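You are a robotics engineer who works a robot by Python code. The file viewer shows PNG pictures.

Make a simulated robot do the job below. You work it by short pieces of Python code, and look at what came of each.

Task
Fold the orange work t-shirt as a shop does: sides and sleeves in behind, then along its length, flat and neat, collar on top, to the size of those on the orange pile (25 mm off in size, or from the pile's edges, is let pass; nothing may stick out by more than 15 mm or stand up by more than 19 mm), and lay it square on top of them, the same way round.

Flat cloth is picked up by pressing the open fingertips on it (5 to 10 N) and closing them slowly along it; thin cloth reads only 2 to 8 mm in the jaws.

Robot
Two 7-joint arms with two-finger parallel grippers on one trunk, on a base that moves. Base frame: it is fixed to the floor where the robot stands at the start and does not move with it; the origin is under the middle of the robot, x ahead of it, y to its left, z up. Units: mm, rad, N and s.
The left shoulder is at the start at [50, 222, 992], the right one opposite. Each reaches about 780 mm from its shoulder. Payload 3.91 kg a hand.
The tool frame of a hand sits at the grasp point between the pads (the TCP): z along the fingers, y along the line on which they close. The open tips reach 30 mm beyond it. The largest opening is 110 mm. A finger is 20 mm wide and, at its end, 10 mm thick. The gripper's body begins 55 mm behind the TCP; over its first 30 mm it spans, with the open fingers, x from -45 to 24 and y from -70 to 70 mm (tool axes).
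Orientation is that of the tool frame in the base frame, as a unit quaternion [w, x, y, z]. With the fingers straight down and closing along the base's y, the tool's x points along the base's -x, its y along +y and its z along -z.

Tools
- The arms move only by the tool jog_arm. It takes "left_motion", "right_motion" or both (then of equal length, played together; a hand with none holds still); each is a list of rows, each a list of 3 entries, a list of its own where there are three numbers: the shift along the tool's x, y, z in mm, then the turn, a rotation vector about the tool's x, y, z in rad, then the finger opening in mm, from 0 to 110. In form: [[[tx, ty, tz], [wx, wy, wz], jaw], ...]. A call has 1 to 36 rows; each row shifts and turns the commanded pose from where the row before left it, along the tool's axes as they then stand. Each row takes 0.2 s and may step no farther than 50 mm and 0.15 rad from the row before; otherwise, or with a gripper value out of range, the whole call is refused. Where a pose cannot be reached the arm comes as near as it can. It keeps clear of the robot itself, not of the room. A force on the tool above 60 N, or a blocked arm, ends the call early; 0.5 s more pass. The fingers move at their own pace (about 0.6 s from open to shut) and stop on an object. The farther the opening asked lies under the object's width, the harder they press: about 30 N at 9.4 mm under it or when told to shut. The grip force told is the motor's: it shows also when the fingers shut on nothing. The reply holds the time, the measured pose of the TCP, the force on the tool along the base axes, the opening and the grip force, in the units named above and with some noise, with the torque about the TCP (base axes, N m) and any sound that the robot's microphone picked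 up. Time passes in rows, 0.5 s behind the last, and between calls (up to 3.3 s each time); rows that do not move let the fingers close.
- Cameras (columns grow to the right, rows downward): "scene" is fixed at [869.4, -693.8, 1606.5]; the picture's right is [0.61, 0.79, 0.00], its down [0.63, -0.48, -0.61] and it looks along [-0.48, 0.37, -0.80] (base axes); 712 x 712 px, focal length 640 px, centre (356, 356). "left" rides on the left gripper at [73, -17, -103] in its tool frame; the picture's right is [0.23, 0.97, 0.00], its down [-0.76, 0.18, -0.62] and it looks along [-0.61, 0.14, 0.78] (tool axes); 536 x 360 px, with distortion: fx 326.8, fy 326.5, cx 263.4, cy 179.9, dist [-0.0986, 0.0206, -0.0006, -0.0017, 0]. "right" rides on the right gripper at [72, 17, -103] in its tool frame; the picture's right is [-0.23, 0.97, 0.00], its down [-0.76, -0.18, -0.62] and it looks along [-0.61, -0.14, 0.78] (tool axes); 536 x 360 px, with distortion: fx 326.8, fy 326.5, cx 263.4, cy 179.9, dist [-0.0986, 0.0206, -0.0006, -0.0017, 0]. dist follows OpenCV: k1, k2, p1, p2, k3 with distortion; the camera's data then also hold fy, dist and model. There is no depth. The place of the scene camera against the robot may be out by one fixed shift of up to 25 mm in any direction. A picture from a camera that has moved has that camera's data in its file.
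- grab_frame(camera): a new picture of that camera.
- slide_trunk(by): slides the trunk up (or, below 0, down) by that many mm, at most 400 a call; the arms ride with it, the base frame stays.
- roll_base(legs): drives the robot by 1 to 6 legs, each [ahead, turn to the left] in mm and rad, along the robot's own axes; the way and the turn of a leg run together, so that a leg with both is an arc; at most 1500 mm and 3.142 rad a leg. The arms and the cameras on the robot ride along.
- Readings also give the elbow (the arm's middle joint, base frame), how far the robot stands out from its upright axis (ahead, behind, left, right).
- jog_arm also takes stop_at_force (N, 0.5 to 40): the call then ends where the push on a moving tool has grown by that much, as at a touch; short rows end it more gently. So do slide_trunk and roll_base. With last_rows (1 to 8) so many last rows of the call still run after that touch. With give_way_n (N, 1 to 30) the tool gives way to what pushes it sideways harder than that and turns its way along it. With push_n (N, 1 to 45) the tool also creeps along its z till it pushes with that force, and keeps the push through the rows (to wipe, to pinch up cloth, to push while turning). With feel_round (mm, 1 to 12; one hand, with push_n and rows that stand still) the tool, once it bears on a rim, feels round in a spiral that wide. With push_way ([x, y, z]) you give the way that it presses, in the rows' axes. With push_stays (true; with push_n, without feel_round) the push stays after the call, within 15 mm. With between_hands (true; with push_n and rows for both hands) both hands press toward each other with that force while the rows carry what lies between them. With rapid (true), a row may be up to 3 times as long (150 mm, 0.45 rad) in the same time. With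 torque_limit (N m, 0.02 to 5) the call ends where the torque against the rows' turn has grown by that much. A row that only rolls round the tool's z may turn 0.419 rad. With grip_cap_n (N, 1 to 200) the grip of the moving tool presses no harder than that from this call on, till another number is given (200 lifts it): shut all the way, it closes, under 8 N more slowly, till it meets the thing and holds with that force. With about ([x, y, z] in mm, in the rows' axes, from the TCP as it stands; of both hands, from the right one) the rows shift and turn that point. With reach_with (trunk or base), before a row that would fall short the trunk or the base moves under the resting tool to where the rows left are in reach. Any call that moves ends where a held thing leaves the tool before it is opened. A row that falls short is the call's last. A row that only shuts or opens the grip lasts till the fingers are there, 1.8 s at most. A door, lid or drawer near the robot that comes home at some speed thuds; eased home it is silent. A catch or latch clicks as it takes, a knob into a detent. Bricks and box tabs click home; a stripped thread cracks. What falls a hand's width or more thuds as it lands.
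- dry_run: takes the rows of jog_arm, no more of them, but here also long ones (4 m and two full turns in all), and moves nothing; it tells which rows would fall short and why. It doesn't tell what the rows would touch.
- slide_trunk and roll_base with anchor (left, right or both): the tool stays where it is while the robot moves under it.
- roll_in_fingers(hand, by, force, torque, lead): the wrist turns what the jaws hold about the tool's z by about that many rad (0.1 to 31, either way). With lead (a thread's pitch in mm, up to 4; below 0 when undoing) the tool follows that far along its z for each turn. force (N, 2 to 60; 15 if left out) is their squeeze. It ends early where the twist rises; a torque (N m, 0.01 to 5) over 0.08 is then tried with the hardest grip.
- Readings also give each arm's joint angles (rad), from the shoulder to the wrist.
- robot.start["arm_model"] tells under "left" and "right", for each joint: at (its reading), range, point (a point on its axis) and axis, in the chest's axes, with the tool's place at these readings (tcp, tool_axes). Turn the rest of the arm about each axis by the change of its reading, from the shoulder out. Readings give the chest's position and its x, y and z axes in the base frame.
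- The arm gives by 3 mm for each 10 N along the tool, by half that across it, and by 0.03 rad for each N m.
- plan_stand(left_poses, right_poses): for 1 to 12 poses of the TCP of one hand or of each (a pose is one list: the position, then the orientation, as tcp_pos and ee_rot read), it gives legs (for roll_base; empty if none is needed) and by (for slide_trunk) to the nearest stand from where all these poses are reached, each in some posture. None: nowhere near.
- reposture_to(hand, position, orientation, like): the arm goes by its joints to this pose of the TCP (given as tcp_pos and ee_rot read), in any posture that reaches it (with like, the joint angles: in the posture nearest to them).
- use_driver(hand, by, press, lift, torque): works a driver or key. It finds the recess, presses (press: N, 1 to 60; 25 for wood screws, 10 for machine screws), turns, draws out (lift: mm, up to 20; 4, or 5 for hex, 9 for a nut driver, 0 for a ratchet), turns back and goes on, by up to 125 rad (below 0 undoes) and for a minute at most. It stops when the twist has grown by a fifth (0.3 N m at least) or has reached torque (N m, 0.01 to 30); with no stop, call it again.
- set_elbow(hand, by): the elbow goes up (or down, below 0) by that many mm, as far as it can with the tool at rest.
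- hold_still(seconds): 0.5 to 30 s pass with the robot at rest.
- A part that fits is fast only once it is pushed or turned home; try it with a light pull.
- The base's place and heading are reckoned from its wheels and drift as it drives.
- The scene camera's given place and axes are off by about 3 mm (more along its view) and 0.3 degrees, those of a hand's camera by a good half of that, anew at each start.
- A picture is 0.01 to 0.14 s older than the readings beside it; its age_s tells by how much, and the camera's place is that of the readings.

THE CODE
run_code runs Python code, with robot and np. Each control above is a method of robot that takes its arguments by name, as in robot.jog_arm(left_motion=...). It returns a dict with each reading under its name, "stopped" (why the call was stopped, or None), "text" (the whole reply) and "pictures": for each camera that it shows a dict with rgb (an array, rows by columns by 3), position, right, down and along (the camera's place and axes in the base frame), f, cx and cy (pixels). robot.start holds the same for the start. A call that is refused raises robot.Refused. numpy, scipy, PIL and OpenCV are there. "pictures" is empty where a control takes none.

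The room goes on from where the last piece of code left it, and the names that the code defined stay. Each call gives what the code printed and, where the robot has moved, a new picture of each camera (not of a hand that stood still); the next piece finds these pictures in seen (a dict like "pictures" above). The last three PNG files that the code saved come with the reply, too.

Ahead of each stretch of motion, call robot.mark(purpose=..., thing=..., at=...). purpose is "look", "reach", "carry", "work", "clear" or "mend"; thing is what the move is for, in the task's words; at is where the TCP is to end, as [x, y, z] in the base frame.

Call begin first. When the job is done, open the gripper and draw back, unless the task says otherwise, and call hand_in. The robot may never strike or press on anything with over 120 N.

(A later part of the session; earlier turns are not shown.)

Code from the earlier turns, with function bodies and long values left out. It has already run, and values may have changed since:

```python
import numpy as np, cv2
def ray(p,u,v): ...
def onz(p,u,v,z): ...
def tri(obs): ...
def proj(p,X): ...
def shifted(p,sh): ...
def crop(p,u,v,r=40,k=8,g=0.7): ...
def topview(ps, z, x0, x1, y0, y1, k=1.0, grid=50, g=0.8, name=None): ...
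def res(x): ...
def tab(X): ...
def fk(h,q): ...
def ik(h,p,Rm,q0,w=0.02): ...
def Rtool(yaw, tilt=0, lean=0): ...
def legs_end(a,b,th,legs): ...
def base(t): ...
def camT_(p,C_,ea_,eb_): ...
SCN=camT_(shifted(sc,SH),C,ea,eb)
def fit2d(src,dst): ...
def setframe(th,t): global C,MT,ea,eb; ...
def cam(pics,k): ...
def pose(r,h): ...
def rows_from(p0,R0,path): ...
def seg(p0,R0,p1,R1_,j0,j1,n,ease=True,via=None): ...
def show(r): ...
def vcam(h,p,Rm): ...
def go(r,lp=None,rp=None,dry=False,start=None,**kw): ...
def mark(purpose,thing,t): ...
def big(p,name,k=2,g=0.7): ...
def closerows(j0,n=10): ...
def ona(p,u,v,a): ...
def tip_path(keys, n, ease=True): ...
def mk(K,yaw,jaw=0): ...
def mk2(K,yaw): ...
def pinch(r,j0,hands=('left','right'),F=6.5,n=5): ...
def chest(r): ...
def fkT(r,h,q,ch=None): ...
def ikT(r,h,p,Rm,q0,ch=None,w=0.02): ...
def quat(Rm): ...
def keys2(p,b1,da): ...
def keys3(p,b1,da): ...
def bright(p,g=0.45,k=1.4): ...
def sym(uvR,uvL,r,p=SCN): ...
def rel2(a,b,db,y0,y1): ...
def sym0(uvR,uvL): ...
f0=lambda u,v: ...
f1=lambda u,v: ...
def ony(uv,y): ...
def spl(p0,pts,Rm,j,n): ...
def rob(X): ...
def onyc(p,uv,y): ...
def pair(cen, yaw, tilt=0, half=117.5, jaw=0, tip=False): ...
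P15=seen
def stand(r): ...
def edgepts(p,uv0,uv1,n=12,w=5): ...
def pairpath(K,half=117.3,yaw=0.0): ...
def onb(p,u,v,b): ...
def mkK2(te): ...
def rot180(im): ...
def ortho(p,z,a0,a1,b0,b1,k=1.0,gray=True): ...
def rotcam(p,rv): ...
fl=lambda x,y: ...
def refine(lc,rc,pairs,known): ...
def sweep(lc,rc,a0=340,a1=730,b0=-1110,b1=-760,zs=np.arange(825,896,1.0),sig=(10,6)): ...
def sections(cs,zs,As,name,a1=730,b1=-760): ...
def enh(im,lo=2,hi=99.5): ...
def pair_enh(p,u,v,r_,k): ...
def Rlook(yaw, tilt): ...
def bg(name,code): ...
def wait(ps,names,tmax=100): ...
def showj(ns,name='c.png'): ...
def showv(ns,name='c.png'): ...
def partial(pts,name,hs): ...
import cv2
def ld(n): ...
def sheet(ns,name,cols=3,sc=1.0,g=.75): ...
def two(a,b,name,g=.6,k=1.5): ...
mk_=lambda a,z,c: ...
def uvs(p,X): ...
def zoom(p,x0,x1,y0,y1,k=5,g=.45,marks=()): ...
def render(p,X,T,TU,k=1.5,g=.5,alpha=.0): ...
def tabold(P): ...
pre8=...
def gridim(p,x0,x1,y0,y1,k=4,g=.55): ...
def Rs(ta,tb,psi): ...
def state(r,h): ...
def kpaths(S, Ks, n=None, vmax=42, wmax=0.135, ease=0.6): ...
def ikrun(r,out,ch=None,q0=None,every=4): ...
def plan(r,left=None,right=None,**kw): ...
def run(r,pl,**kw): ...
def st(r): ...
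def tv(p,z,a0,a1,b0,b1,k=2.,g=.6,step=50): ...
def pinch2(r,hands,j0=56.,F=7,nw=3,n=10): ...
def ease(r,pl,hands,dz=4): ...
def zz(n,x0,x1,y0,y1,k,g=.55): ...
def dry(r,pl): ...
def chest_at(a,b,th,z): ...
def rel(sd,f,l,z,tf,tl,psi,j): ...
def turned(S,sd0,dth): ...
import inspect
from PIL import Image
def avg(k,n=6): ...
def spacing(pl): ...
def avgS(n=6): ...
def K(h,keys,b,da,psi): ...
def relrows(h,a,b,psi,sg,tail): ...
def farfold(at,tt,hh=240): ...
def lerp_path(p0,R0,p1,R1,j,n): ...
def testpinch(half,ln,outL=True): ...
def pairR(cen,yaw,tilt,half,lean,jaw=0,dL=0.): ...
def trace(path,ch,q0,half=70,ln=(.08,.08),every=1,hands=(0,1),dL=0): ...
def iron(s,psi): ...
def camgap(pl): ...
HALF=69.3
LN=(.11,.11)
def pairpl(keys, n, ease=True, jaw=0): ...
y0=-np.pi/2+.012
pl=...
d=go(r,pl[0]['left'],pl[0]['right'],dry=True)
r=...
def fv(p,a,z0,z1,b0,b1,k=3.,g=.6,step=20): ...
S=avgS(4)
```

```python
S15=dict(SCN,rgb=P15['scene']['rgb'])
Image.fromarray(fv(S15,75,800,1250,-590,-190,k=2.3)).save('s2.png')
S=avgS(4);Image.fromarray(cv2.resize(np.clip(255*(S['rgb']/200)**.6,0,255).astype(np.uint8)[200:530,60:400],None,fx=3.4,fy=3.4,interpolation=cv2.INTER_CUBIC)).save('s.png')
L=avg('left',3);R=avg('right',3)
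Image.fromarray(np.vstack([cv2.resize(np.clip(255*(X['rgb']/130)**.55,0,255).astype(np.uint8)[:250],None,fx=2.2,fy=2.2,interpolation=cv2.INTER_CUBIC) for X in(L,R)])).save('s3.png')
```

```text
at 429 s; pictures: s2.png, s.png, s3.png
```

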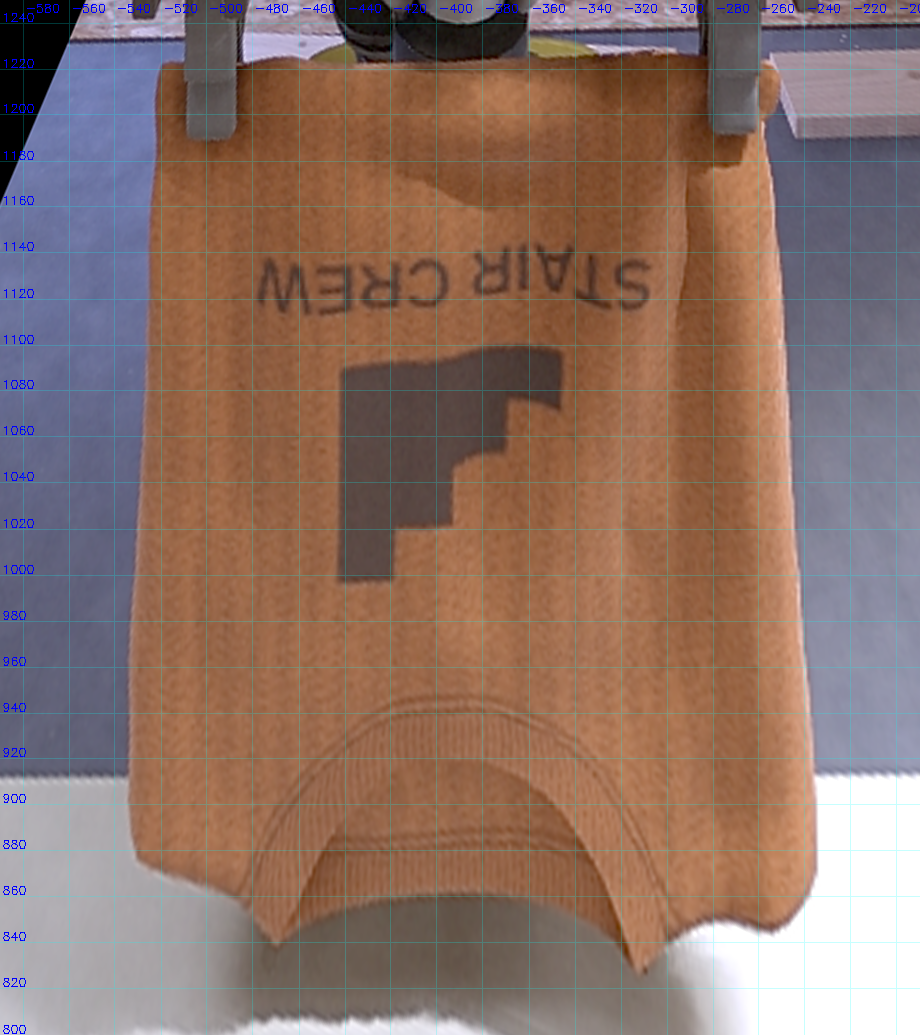

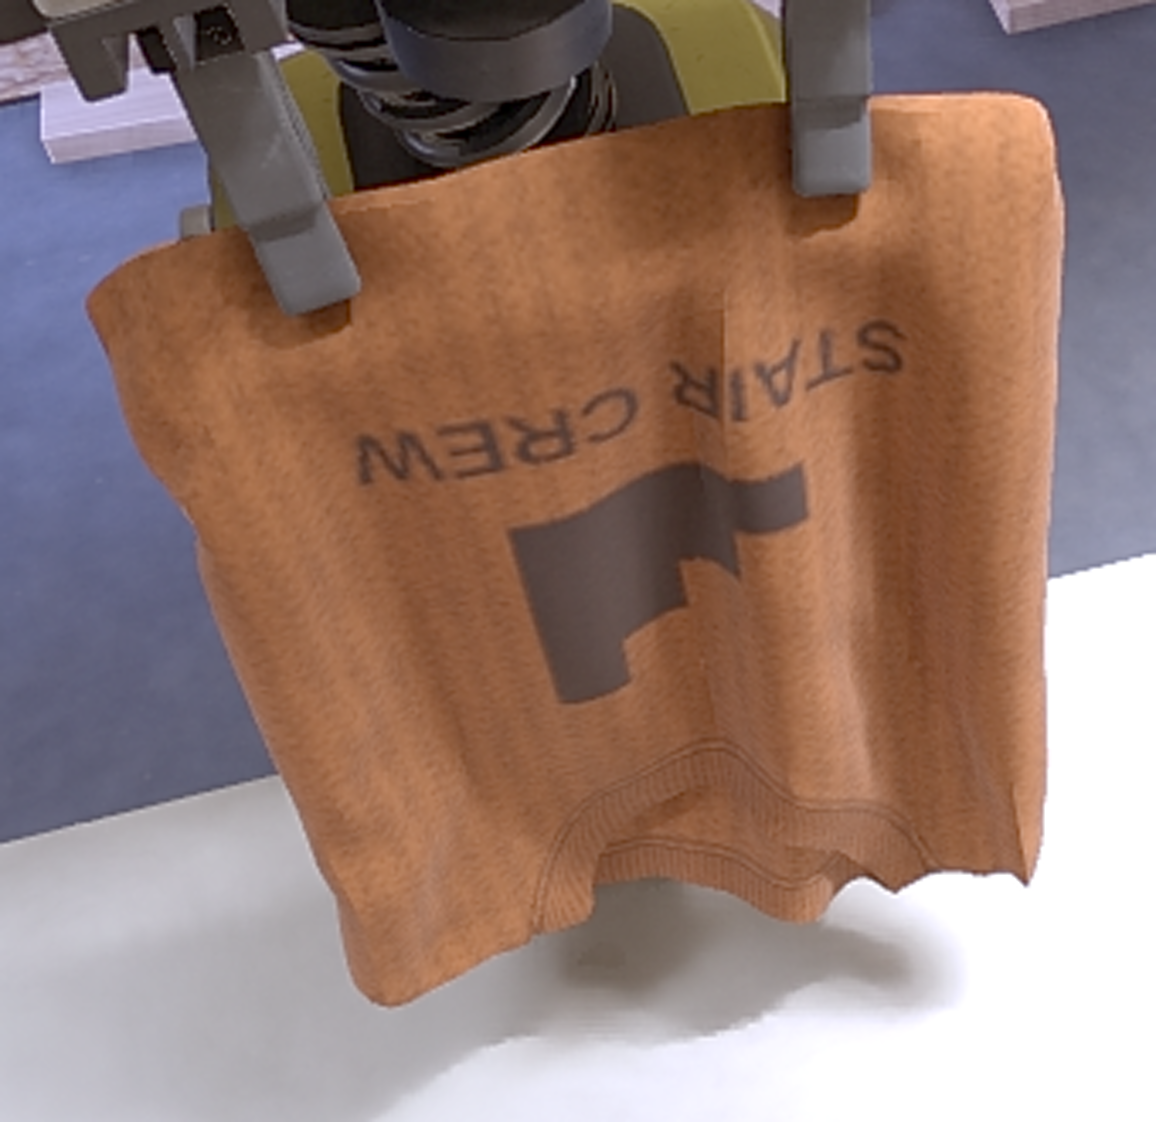

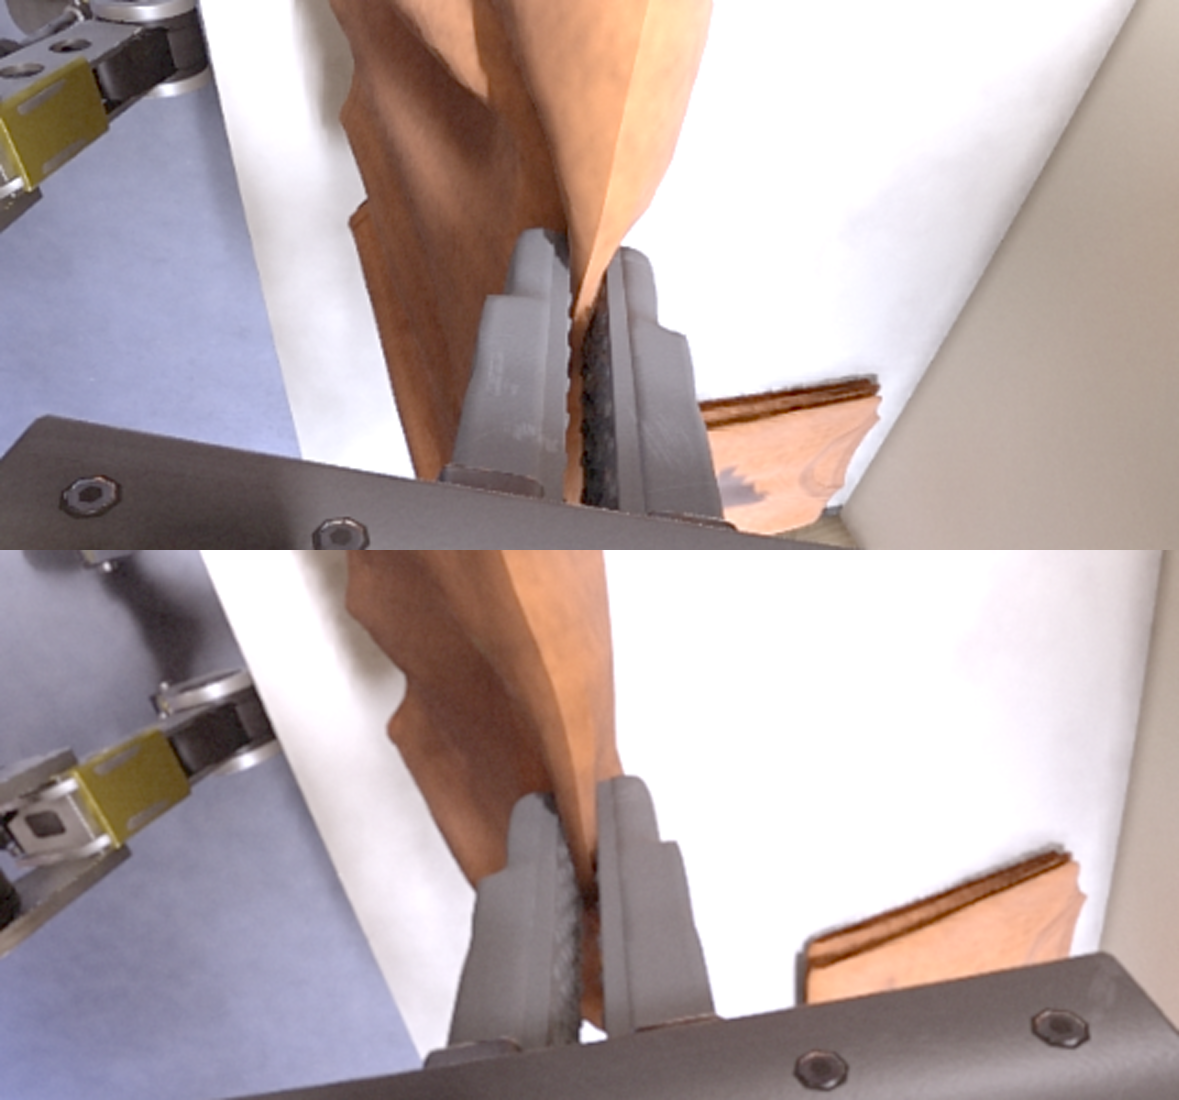

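```python
pts=[('Rside',350,985,905),('Rcorner',390,1005,900),('Rmid',460,968,892),('Rstitch',535,930,884),('Rtip',590,915,866),('n1',595,880,875),('n2',650,878,884),('n3',740,900,885),('n4',800,920,884),('n5',828,905,882),('n6',840,850,878),('n7',865,875,872),('Ltip',895,890,866),('Lstitch',935,870,884),('Lmid',1000,872,895),('Lcorner',1028,882,898),('Lside',1040,850,905)]
X=np.array([onz(SCN,60+u/3.4,200+v/3.4,z) for n,u,v,z in pts])
for (n,*_),x,d in zip(pts,X,np.r_[0,np.linalg.norm(np.diff(X[:,:2],axis=0),axis=1)]): print(n,np.round(x),round(d))
p15=[('Rside',-534,890),('Rcorner',-530,876),('Rst',-484,858),('Rtip',-470,839),('n',-400,861),('Ltip',-311,827),('Lst',-298,846),('Lc',-255,844),('Lside',-236,870)]
for (n,b_,z_),zz in zip(p15,(905,900,875,857,876,857,875,890,900)):
    uv=uvs(SCN,np.array([[75.,b_,z_]]))[0];print(n,np.round(onz(SCN,*uv,zz)))
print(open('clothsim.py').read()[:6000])
```

```text
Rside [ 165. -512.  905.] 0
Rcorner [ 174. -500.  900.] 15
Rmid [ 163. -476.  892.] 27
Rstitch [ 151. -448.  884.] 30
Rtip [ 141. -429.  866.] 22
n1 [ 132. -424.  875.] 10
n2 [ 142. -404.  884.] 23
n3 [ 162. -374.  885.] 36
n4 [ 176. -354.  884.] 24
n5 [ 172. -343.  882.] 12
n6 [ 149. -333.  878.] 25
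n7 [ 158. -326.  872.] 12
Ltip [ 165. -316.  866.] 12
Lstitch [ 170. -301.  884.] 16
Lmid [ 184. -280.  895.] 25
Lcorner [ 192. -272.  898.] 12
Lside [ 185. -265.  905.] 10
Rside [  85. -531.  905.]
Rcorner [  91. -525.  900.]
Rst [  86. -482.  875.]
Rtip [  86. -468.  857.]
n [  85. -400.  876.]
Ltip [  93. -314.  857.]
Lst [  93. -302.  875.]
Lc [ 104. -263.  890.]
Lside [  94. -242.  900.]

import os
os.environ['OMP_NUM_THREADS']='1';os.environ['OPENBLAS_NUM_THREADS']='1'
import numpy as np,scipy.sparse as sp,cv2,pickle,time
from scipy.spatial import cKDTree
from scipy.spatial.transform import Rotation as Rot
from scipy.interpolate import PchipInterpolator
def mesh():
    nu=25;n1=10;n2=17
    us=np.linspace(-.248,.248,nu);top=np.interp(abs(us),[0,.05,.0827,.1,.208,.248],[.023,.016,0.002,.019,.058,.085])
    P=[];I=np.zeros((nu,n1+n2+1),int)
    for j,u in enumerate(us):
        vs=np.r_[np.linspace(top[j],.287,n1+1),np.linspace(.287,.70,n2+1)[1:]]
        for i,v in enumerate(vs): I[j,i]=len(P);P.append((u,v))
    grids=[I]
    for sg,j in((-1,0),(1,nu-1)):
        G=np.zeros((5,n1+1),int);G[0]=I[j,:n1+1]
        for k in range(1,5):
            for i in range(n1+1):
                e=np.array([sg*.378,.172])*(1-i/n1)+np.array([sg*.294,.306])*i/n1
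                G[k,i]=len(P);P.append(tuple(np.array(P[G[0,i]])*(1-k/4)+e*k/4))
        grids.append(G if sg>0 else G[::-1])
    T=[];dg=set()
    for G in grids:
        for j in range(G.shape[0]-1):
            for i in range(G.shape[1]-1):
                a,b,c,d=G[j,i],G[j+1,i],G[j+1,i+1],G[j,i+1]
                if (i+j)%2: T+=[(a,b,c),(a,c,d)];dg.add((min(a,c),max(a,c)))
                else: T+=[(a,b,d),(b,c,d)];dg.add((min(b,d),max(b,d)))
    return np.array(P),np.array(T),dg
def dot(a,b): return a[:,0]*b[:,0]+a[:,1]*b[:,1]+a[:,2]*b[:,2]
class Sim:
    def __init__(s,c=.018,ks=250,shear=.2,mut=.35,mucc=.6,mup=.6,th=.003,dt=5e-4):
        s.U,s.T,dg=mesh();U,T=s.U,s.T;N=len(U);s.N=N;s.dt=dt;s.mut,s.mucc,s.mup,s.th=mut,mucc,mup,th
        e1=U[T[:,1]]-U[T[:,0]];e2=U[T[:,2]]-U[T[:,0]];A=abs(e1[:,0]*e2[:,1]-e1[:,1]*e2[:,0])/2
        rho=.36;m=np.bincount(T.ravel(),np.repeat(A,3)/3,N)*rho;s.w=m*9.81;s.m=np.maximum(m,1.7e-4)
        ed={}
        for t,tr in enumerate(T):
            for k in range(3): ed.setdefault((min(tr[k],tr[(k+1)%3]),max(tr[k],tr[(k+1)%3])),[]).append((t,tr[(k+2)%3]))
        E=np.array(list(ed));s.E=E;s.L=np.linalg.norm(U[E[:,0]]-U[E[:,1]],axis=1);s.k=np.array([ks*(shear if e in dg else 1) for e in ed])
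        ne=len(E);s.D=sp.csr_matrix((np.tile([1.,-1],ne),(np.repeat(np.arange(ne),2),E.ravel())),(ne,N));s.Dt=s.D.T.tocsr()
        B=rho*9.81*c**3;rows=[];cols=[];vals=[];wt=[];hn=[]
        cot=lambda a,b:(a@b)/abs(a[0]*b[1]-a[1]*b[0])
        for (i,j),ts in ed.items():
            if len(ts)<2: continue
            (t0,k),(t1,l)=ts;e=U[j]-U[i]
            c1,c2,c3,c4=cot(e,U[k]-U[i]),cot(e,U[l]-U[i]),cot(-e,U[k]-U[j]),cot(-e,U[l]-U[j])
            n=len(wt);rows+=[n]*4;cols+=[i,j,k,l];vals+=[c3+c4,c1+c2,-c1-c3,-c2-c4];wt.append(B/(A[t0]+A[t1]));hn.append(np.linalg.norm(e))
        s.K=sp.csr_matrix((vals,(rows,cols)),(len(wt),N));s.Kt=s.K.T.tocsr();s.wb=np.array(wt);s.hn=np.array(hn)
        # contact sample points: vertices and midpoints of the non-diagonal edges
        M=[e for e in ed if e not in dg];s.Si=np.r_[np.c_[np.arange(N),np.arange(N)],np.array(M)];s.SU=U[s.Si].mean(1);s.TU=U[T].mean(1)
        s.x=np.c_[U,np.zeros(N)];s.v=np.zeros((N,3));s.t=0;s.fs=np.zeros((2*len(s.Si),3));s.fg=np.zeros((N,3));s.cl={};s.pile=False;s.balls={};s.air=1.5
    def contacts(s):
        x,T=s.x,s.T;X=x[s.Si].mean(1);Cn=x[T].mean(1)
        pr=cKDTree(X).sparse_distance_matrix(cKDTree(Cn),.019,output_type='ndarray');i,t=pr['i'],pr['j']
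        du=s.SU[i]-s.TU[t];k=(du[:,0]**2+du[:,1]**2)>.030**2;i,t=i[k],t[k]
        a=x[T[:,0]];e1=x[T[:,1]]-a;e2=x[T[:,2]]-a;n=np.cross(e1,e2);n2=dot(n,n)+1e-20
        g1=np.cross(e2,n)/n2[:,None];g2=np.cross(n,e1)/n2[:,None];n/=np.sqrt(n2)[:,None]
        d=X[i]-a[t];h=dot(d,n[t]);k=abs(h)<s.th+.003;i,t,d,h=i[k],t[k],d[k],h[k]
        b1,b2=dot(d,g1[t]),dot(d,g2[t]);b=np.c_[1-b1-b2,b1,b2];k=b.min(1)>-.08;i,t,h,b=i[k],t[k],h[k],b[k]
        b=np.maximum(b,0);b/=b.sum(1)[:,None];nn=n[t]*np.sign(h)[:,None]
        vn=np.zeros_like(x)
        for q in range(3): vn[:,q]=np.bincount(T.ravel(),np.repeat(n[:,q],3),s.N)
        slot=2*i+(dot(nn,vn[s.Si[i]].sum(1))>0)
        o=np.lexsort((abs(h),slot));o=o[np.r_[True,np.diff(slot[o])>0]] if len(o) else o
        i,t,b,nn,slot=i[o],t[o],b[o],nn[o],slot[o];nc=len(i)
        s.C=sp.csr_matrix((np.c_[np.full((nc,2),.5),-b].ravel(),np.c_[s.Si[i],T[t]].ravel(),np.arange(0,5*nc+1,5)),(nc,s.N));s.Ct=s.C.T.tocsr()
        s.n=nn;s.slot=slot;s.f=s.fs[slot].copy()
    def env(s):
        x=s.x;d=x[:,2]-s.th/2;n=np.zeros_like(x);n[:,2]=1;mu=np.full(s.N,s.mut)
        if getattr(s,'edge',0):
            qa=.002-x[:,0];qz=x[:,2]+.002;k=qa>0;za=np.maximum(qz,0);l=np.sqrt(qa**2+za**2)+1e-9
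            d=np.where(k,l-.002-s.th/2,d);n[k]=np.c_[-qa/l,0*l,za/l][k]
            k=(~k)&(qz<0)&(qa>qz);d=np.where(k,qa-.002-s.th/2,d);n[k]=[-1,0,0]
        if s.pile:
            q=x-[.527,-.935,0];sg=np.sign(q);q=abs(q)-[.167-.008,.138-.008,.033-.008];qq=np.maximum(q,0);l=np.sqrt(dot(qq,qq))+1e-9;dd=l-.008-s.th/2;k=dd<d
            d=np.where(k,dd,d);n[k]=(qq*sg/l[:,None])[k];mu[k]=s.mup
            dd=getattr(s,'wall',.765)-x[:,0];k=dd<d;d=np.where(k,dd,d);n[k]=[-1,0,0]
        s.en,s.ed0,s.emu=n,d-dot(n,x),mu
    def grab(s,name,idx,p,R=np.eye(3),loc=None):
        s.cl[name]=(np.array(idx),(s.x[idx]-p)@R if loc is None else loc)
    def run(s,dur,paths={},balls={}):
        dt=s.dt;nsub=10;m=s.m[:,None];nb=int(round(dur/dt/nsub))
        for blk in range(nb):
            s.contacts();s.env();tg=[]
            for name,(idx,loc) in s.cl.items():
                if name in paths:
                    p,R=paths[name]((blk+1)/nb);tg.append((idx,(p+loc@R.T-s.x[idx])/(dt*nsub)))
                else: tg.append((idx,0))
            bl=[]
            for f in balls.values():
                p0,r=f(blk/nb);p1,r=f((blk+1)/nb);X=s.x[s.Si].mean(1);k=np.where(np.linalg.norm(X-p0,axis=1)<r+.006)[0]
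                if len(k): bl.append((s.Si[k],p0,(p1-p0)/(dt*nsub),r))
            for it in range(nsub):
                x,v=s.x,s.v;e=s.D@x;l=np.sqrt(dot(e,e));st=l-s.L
at 429 s; pictures: none, as the robot has not moved
```

```python
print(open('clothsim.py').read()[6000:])
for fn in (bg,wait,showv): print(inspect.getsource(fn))
for nm in('pre8','preA','preB'): print('####',nm);print(globals()[nm])
import os;print(os.cpu_count(),sorted(f for f in os.listdir('.') if f.endswith('.pkl'))[:200])
```

```text
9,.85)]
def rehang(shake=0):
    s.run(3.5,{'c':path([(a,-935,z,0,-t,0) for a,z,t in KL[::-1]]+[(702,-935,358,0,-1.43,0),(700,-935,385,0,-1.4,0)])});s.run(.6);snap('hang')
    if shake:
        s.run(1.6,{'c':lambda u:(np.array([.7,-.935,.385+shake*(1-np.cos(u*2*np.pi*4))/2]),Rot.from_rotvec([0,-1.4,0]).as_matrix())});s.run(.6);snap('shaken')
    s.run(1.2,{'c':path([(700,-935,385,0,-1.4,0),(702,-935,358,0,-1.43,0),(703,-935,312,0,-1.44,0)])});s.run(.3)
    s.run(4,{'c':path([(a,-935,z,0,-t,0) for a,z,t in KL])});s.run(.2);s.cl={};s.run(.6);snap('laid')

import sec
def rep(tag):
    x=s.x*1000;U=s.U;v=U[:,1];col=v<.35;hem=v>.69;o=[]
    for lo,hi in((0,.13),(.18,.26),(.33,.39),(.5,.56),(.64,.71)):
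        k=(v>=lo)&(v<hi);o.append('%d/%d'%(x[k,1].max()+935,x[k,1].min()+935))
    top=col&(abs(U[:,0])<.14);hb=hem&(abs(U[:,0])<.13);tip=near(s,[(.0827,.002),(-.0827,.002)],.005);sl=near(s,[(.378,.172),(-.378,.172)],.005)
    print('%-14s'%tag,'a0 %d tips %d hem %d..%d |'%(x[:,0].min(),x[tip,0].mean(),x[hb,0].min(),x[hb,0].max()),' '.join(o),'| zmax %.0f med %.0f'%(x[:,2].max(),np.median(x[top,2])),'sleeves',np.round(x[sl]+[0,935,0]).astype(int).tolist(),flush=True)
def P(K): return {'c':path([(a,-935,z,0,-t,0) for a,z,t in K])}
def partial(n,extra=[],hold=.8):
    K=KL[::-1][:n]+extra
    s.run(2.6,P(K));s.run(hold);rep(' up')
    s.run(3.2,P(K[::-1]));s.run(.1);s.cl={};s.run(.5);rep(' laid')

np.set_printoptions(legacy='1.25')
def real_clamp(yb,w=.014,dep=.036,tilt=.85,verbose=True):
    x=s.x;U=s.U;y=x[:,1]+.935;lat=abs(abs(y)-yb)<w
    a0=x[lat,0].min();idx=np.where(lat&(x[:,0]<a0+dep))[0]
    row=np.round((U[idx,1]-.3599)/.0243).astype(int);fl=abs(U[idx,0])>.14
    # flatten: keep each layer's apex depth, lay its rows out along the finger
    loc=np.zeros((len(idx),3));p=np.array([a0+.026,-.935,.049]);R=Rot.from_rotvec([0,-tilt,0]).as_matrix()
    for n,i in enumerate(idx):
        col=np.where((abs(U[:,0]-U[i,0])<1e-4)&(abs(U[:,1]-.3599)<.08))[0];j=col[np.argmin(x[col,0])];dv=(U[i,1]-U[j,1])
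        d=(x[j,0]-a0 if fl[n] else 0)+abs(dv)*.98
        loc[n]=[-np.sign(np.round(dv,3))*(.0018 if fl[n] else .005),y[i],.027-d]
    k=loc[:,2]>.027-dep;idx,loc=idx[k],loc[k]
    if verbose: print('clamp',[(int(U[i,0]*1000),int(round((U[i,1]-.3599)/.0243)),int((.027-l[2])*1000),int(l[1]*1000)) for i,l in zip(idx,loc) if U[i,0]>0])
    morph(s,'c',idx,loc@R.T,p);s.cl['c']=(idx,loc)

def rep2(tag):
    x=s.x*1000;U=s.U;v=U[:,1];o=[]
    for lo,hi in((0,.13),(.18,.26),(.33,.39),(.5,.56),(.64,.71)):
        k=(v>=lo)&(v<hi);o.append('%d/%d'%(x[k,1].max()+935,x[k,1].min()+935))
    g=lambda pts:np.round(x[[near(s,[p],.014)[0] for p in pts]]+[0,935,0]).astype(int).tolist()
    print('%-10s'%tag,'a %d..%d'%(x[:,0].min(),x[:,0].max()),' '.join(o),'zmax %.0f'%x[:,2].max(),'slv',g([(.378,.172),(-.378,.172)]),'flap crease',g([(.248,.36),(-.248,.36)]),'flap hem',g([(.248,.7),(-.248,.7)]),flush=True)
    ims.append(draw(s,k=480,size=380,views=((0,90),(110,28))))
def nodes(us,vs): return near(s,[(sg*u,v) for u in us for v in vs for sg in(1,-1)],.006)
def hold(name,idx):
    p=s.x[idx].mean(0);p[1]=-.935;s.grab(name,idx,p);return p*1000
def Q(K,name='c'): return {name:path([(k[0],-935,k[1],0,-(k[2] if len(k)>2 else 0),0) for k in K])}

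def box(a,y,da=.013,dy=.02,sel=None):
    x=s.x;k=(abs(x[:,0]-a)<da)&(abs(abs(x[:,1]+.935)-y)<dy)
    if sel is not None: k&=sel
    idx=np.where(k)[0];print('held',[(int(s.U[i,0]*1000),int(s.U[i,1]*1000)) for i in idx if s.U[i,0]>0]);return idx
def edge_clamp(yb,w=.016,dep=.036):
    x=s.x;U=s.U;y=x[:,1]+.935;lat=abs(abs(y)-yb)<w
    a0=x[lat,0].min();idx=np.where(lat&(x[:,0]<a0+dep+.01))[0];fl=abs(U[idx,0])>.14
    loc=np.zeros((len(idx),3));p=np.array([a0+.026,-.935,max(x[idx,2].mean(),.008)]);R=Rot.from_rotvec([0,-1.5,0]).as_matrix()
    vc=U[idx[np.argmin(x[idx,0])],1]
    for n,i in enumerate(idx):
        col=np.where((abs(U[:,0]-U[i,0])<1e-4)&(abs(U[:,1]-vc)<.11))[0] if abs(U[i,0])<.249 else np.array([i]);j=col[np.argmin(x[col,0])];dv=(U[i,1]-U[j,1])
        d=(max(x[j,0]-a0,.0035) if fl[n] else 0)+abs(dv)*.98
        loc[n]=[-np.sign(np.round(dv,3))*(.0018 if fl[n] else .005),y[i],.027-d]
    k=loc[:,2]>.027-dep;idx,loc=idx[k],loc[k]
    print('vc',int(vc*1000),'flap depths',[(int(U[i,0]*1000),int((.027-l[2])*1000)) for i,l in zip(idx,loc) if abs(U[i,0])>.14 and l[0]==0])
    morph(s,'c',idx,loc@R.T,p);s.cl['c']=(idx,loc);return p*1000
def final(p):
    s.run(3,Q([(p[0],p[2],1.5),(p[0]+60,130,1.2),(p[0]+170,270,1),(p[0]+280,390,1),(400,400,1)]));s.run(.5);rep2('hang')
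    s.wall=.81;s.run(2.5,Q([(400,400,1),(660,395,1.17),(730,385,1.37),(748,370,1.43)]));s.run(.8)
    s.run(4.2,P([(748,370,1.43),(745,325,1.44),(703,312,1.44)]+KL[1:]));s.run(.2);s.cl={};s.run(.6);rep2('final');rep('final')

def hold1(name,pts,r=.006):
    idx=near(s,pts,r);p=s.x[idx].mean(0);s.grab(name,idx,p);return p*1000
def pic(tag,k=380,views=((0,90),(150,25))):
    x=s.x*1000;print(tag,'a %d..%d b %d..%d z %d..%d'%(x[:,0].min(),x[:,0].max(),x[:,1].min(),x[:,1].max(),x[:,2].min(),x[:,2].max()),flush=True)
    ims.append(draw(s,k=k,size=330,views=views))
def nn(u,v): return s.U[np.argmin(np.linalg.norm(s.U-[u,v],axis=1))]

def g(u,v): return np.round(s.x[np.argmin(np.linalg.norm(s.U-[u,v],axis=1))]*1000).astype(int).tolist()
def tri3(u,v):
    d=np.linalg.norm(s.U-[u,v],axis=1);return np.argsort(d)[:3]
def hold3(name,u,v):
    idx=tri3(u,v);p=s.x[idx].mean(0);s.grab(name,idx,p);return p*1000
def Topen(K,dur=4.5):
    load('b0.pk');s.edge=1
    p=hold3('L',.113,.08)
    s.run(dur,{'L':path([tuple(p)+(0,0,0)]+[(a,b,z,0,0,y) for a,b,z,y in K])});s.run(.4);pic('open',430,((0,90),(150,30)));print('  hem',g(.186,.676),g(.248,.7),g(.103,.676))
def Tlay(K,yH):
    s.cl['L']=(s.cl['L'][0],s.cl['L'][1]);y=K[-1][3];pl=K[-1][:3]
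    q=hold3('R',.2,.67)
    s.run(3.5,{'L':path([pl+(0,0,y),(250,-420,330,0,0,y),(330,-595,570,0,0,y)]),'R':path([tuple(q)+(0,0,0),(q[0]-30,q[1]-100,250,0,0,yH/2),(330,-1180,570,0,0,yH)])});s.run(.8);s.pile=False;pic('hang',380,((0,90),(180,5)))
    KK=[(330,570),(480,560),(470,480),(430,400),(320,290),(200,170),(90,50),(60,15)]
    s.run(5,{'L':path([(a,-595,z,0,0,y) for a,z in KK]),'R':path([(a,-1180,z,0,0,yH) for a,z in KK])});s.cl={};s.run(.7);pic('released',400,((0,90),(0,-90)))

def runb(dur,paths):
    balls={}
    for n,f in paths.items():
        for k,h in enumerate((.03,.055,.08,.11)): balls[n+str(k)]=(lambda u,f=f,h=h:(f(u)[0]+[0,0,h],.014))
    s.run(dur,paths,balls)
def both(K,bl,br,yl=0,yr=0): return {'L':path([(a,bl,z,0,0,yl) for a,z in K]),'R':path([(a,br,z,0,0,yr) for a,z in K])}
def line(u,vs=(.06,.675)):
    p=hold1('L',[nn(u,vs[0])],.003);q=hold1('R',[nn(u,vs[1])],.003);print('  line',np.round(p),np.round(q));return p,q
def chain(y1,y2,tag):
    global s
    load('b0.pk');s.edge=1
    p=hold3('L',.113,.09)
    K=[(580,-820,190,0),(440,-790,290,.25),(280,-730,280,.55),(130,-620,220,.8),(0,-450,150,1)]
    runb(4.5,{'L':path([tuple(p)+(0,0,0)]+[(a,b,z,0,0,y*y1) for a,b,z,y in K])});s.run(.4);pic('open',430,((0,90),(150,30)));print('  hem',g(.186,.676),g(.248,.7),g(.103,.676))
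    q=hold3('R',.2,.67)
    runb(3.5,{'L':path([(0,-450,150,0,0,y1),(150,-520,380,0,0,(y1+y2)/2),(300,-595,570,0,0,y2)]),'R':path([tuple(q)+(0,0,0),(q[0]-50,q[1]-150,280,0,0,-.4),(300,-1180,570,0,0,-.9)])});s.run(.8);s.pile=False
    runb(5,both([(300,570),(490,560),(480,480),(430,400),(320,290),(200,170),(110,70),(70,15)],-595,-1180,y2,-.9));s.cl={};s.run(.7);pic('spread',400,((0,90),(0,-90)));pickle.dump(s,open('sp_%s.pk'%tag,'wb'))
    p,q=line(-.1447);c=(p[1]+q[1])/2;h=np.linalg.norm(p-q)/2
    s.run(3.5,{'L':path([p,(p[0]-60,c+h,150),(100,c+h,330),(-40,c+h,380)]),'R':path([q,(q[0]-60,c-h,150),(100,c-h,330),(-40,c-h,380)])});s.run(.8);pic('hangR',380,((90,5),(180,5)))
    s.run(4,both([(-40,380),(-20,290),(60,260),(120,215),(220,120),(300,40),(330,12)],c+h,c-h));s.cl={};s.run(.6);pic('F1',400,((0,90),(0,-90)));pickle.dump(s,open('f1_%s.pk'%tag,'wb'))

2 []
at 429 s; pictures: none, as the robot has not moved
```

```python
preD=pre8+'''
def edge(tag):
    U=s.U;x=s.x*1000;o=[]
    for name,k in(('top',np.array([np.where(abs(U[:,0]-u)<1e-4)[0][0] for u in np.linspace(-.248,.248,25)])),('hem',np.where(U[:,1]>.699)[0])):
        print(tag,name,'y',(x[k,1]+935).astype(int).tolist());print(tag,name,'a',(x[k,0]-x[:,0].mean()).astype(int).tolist())
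def inner(kb=1,**kw):
    global s
    s=Sim(c=.021,shear=.7,**kw);s.wb=s.wb*kb;strip(s);s.run(.6);p=crease_pinch(s,ub=(.062,.0827),uf=(.2067,))
    s.run(3,{'c':path([p,p+[0,0,380]])});s.run(1.0);rep2('hang');edge('hang');return p+[0,0,380]
def topile(q):
    s.pile=True
    s.run(3.5,{'c':path([q,(max(480,q[0]+1),-935,390,0,-.75,0),(630,-935,387,0,-1.17,0),(688,-935,380,0,-1.37,0),(702,-935,358,0,-1.43,0)])});s.run(.5)
KN=[(702,358,1.43),(703,312,1.4),(680,306,1.3),(640,296,1.18),(574,258,1.0),(508,198,.85),(439,123,.72),(400,74,.66),(381,49,.62)]
def lay(K,tag,dur=5):
    s.run(dur,P(K));s.run(.2);s.cl={};s.run(.6);rep2(tag);rep(tag)
'''
J=lambda kb,n:preD+"q=inner(%g);topile(q);pickle.dump(s,open('n%d.pk','wb'));lay(KN,'laid');ims.append(cv2.resize(sec.secs(s)[:600],(560,760)));fin('j%d')"%(kb,n,n)
ps=[bg('j0',J(1,0)),bg('j1',J(1.8,1))];wait(ps,['j0','j1'],100);showv(['j0','j1'])
```

```text
== j0
hang       a 279..392 135/-132 134/-134 142/-139 132/-130 126/-124 zmax 412 slv [[337, -78, 206], [344, 81, 206]] flap crease [[345, 39, 406], [345, -36, 407]] flap hem [[337, 44, 67], [334, -39, 68]]
hang top y [-55, -77, -99, -120, -132, -131, -113, -93, -75, -57, -39, -19, 0, 21, 40, 59, 76, 93, 114, 132, 135, 123, 102, 80, 59]
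hang top a [0, -1, -2, 1, 18, 39, 51, 51, 42, 30, 21, 13, 11, 13, 20, 30, 41, 51, 53, 43, 22, 4, 0, 0, 0]
hang hem y [-39, -59, -80, -100, -117, -121, -110, -89, -71, -55, -38, -19, 0, 21, 40, 57, 72, 90, 111, 124, 121, 105, 85, 64, 44]
hang hem a [-5, -6, -7, -12, -23, -43, -60, -59, -49, -36, -24, -16, -11, -14, -21, -33, -47, -57, -58, -42, -22, -10, -3, -3, -3]
laid       a 359..714 142/-138 143/-141 143/-144 135/-134 118/-106 zmax 73 slv [[572, -57, 47], [564, 66, 57]] flap crease [[372, 41, 61], [372, -41, 60]] flap hem [[687, 39, 52], [687, -27, 39]]
laid           a0 359 tips 712 hem 645..680 | 142/-138 143/-141 143/-144 135/-134 118/-106 | zmax 73 med 59 sleeves [[564, 66, 57], [572, -57, 47]]

== j1
hang       a 275..396 136/-133 133/-131 141/-139 131/-129 126/-125 zmax 412 slv [[339, -75, 204], [343, 79, 205]] flap crease [[345, 39, 406], [345, -36, 406]] flap hem [[333, 46, 67], [334, -45, 67]]
hang top y [-58, -80, -102, -122, -132, -129, -111, -91, -73, -56, -38, -19, 0, 21, 40, 58, 76, 94, 114, 133, 136, 126, 106, 84, 62]
hang top a [0, 0, 1, 8, 26, 47, 58, 57, 48, 36, 25, 17, 14, 16, 24, 35, 46, 55, 55, 45, 25, 6, 0, -1, -1]
hang hem y [-45, -65, -86, -106, -122, -123, -111, -91, -71, -55, -38, -19, 0, 21, 40, 57, 73, 92, 113, 124, 123, 106, 87, 66, 45]
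hang hem a [-4, -4, -5, -11, -24, -45, -61, -62, -55, -43, -31, -23, -19, -23, -31, -43, -55, -63, -63, -46, -26, -13, -7, -6, -6]
laid       a 357..717 156/-131 149/-135 144/-142 140/-134 138/-87 zmax 72 slv [[573, -61, 58], [556, 86, 53]] flap crease [[366, 41, 59], [365, -40, 60]] flap hem [[688, 63, 34], [651, 8, 60]]
laid           a0 357 tips 712 hem 631..678 | 156/-131 149/-135 144/-142 140/-134 138/-87 | zmax 72 med 63 sleeves [[556, 86, 53], [573, -61, 58]]

[0, 0]
at 429 s; pictures: c.png
```

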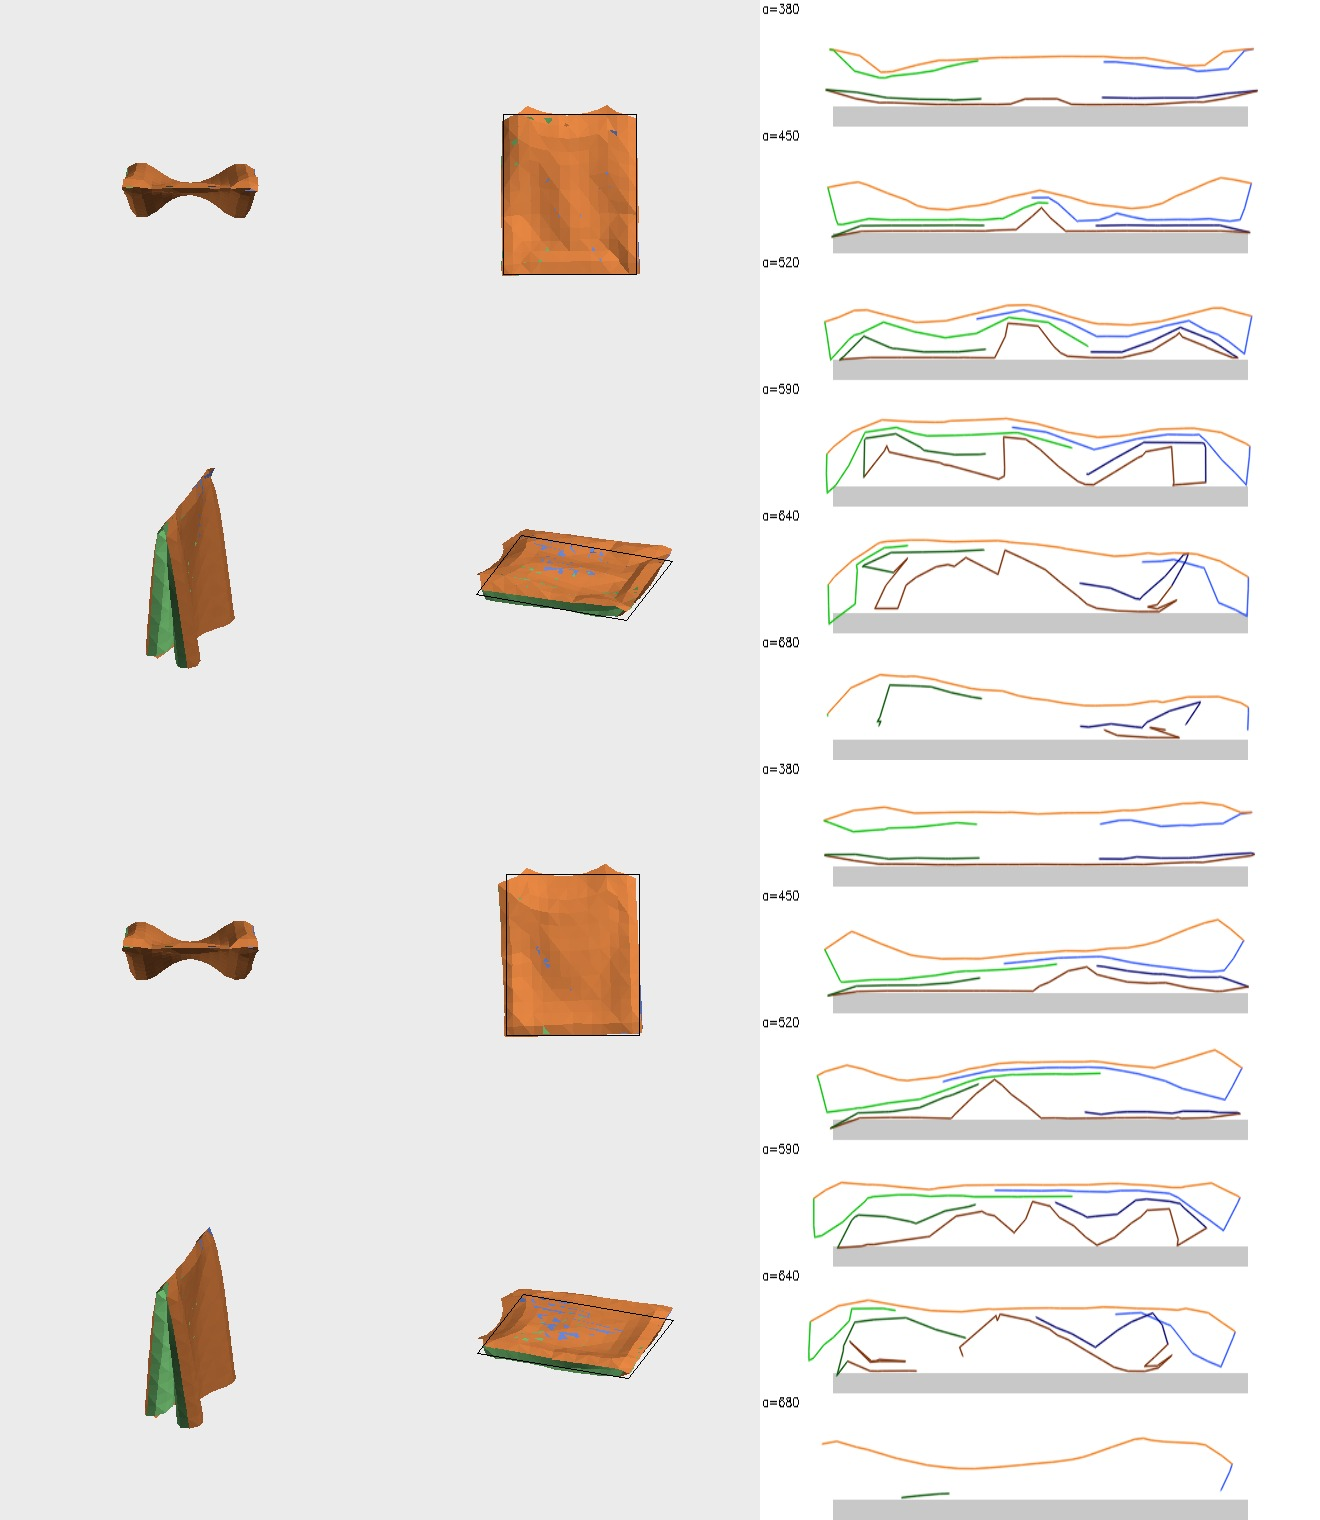

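```python
BCt=-376
Kt=[(118,BCt,1190,.3,.003,.12),(260,BCt,1190,.5,.003,.12),(410,BCt,1175,.75,.003,.12),(432,BCt,1150,.8,.003,.12)]
Kl=[(432,BCt,1150,.8,.003,.12),(415,BCt,1122,.78,.003,.12),(372,BCt,1092,.72,.003,.12),(310,BCt,1045,.62,.003,.12),(240,BCt,983,.5,.003,.14),(165,BCt,908,.38,.003,.16),(110,BCt,850,.3,.003,.18),(78,BCt,818,.26,.003,.2)]
pl1=pairpl(Kt,16);pl2=pairpl(Kl,24)
both=({h:pl1[0][h]+pl2[0][h] for h in pl1[0]},pl2[1]);ikrun(r,both[0]);print(min(camgap(both)));dry(r,both)
```

```text
left 40 rows, worst err 0.0 end q [ 0.89  0.63 -1.53  2.31 -2.49  1.57  2.98] min elbow 1.35 j5 -2.49..-1.07 j7 2.48..2.98
right 40 rows, worst err 0.0 end q [ 1.26  0.59 -1.9   2.31 -2.39  1.36  0.29] min elbow 1.36 j5 -2.39..-1.25 j7 -0.60..0.29
12
every row is in reach
at 429 s; pictures: scene
```

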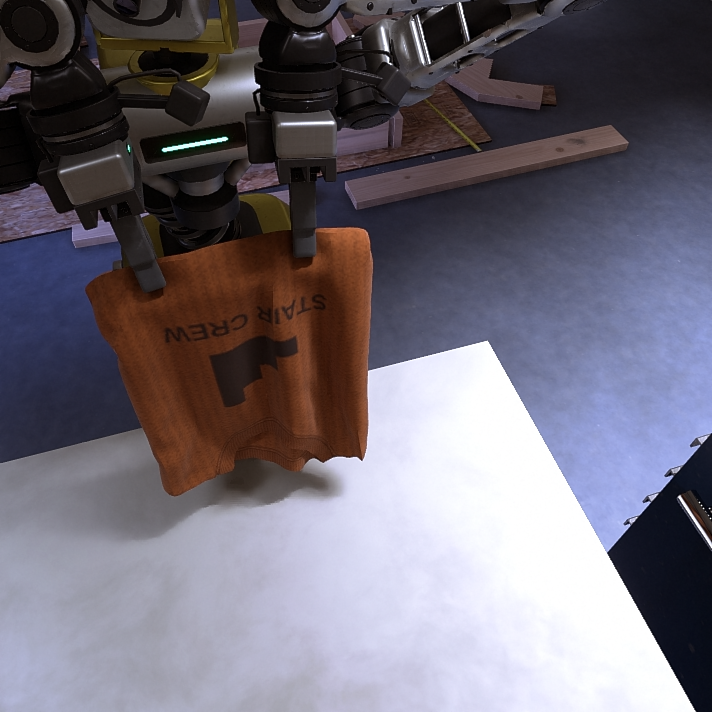

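```python
mark('work','length fold of the t-shirt (lay it over, collar on top)',(70,-446,847))
r=run(r,pl1);
if not r['stopped']: r=run(r,pl2)
st(r)
S=avgS(6);Image.fromarray(tv(S,812,20,460,-580,-170,k=2.6,g=.8,step=20)).save('s.png')
```

```text
left [  77.95 -306.5   818.8     0.26   -0.11    4.5     5.2 ] F [-1.6, 1.5, -1.7] grip 27.2 q [ 0.94  0.63 -1.58  2.31 -2.48  1.54  3.02]
right [  77.62 -443.28  819.89    0.26    0.12   -1.55    6.1 ] F [0.6, -1.1, 0.5] grip 22.1 q [ 1.27  0.59 -1.9   2.32 -2.38  1.35  0.29]
stand [-219.417 -376.133    0.003] chest z 1174.1 t 437.9 None
at 439 s; pictures: scene, right, left, s.png
```

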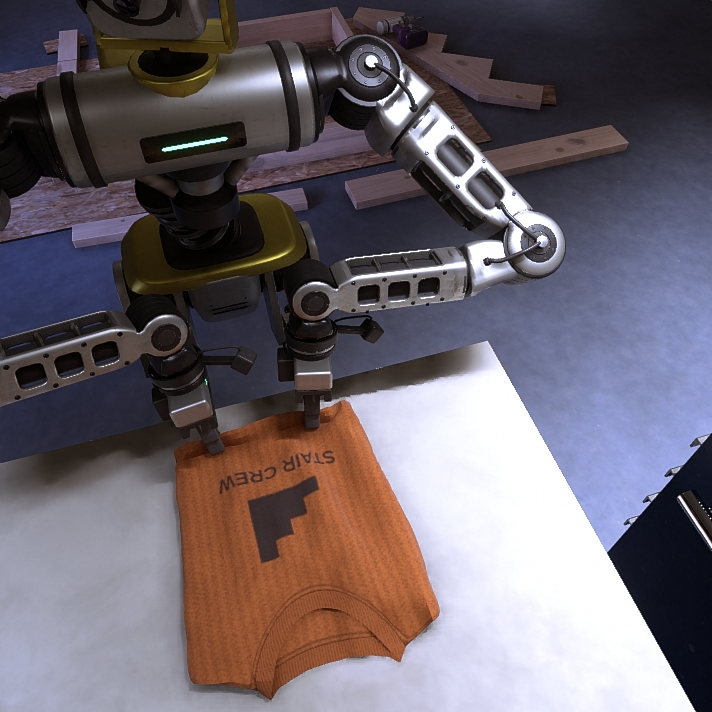

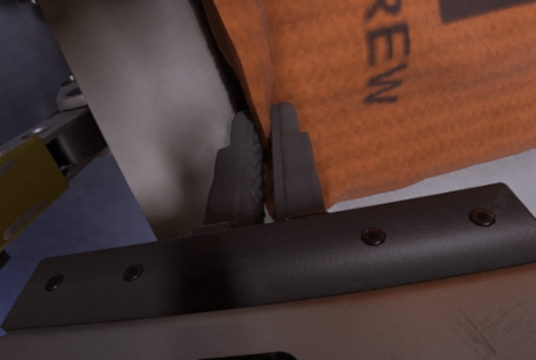

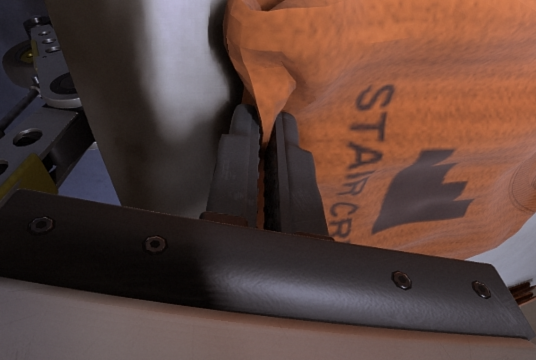

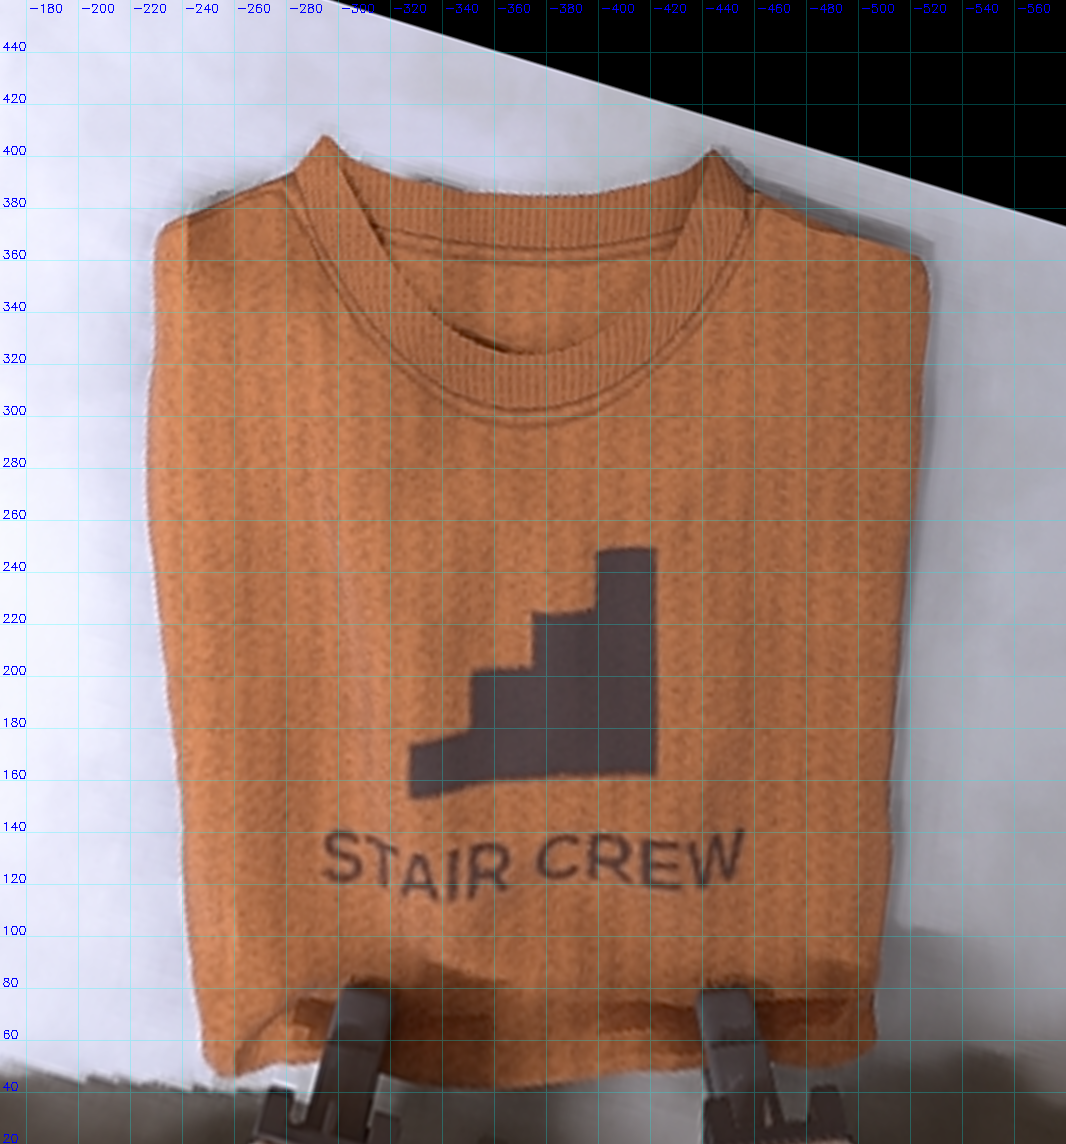

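```python
L=avg('left',5);R=avg('right',5);ST,LT,RT=S,L,R
Image.fromarray(np.vstack([cv2.resize(np.clip(255*(X['rgb']/200)**.7,0,255).astype(np.uint8)[:270,240:],None,fx=3,fy=3,interpolation=cv2.INTER_CUBIC) for X in(L,R)])).save('s2.png')
Image.fromarray(cv2.resize(np.clip(255*(S['rgb']/230)**.8,0,255).astype(np.uint8)[380:712,150:470],None,fx=4,fy=4,interpolation=cv2.INTER_CUBIC)).save('s.png')
```

```text
at 439 s; pictures: s2.png, s.png
```

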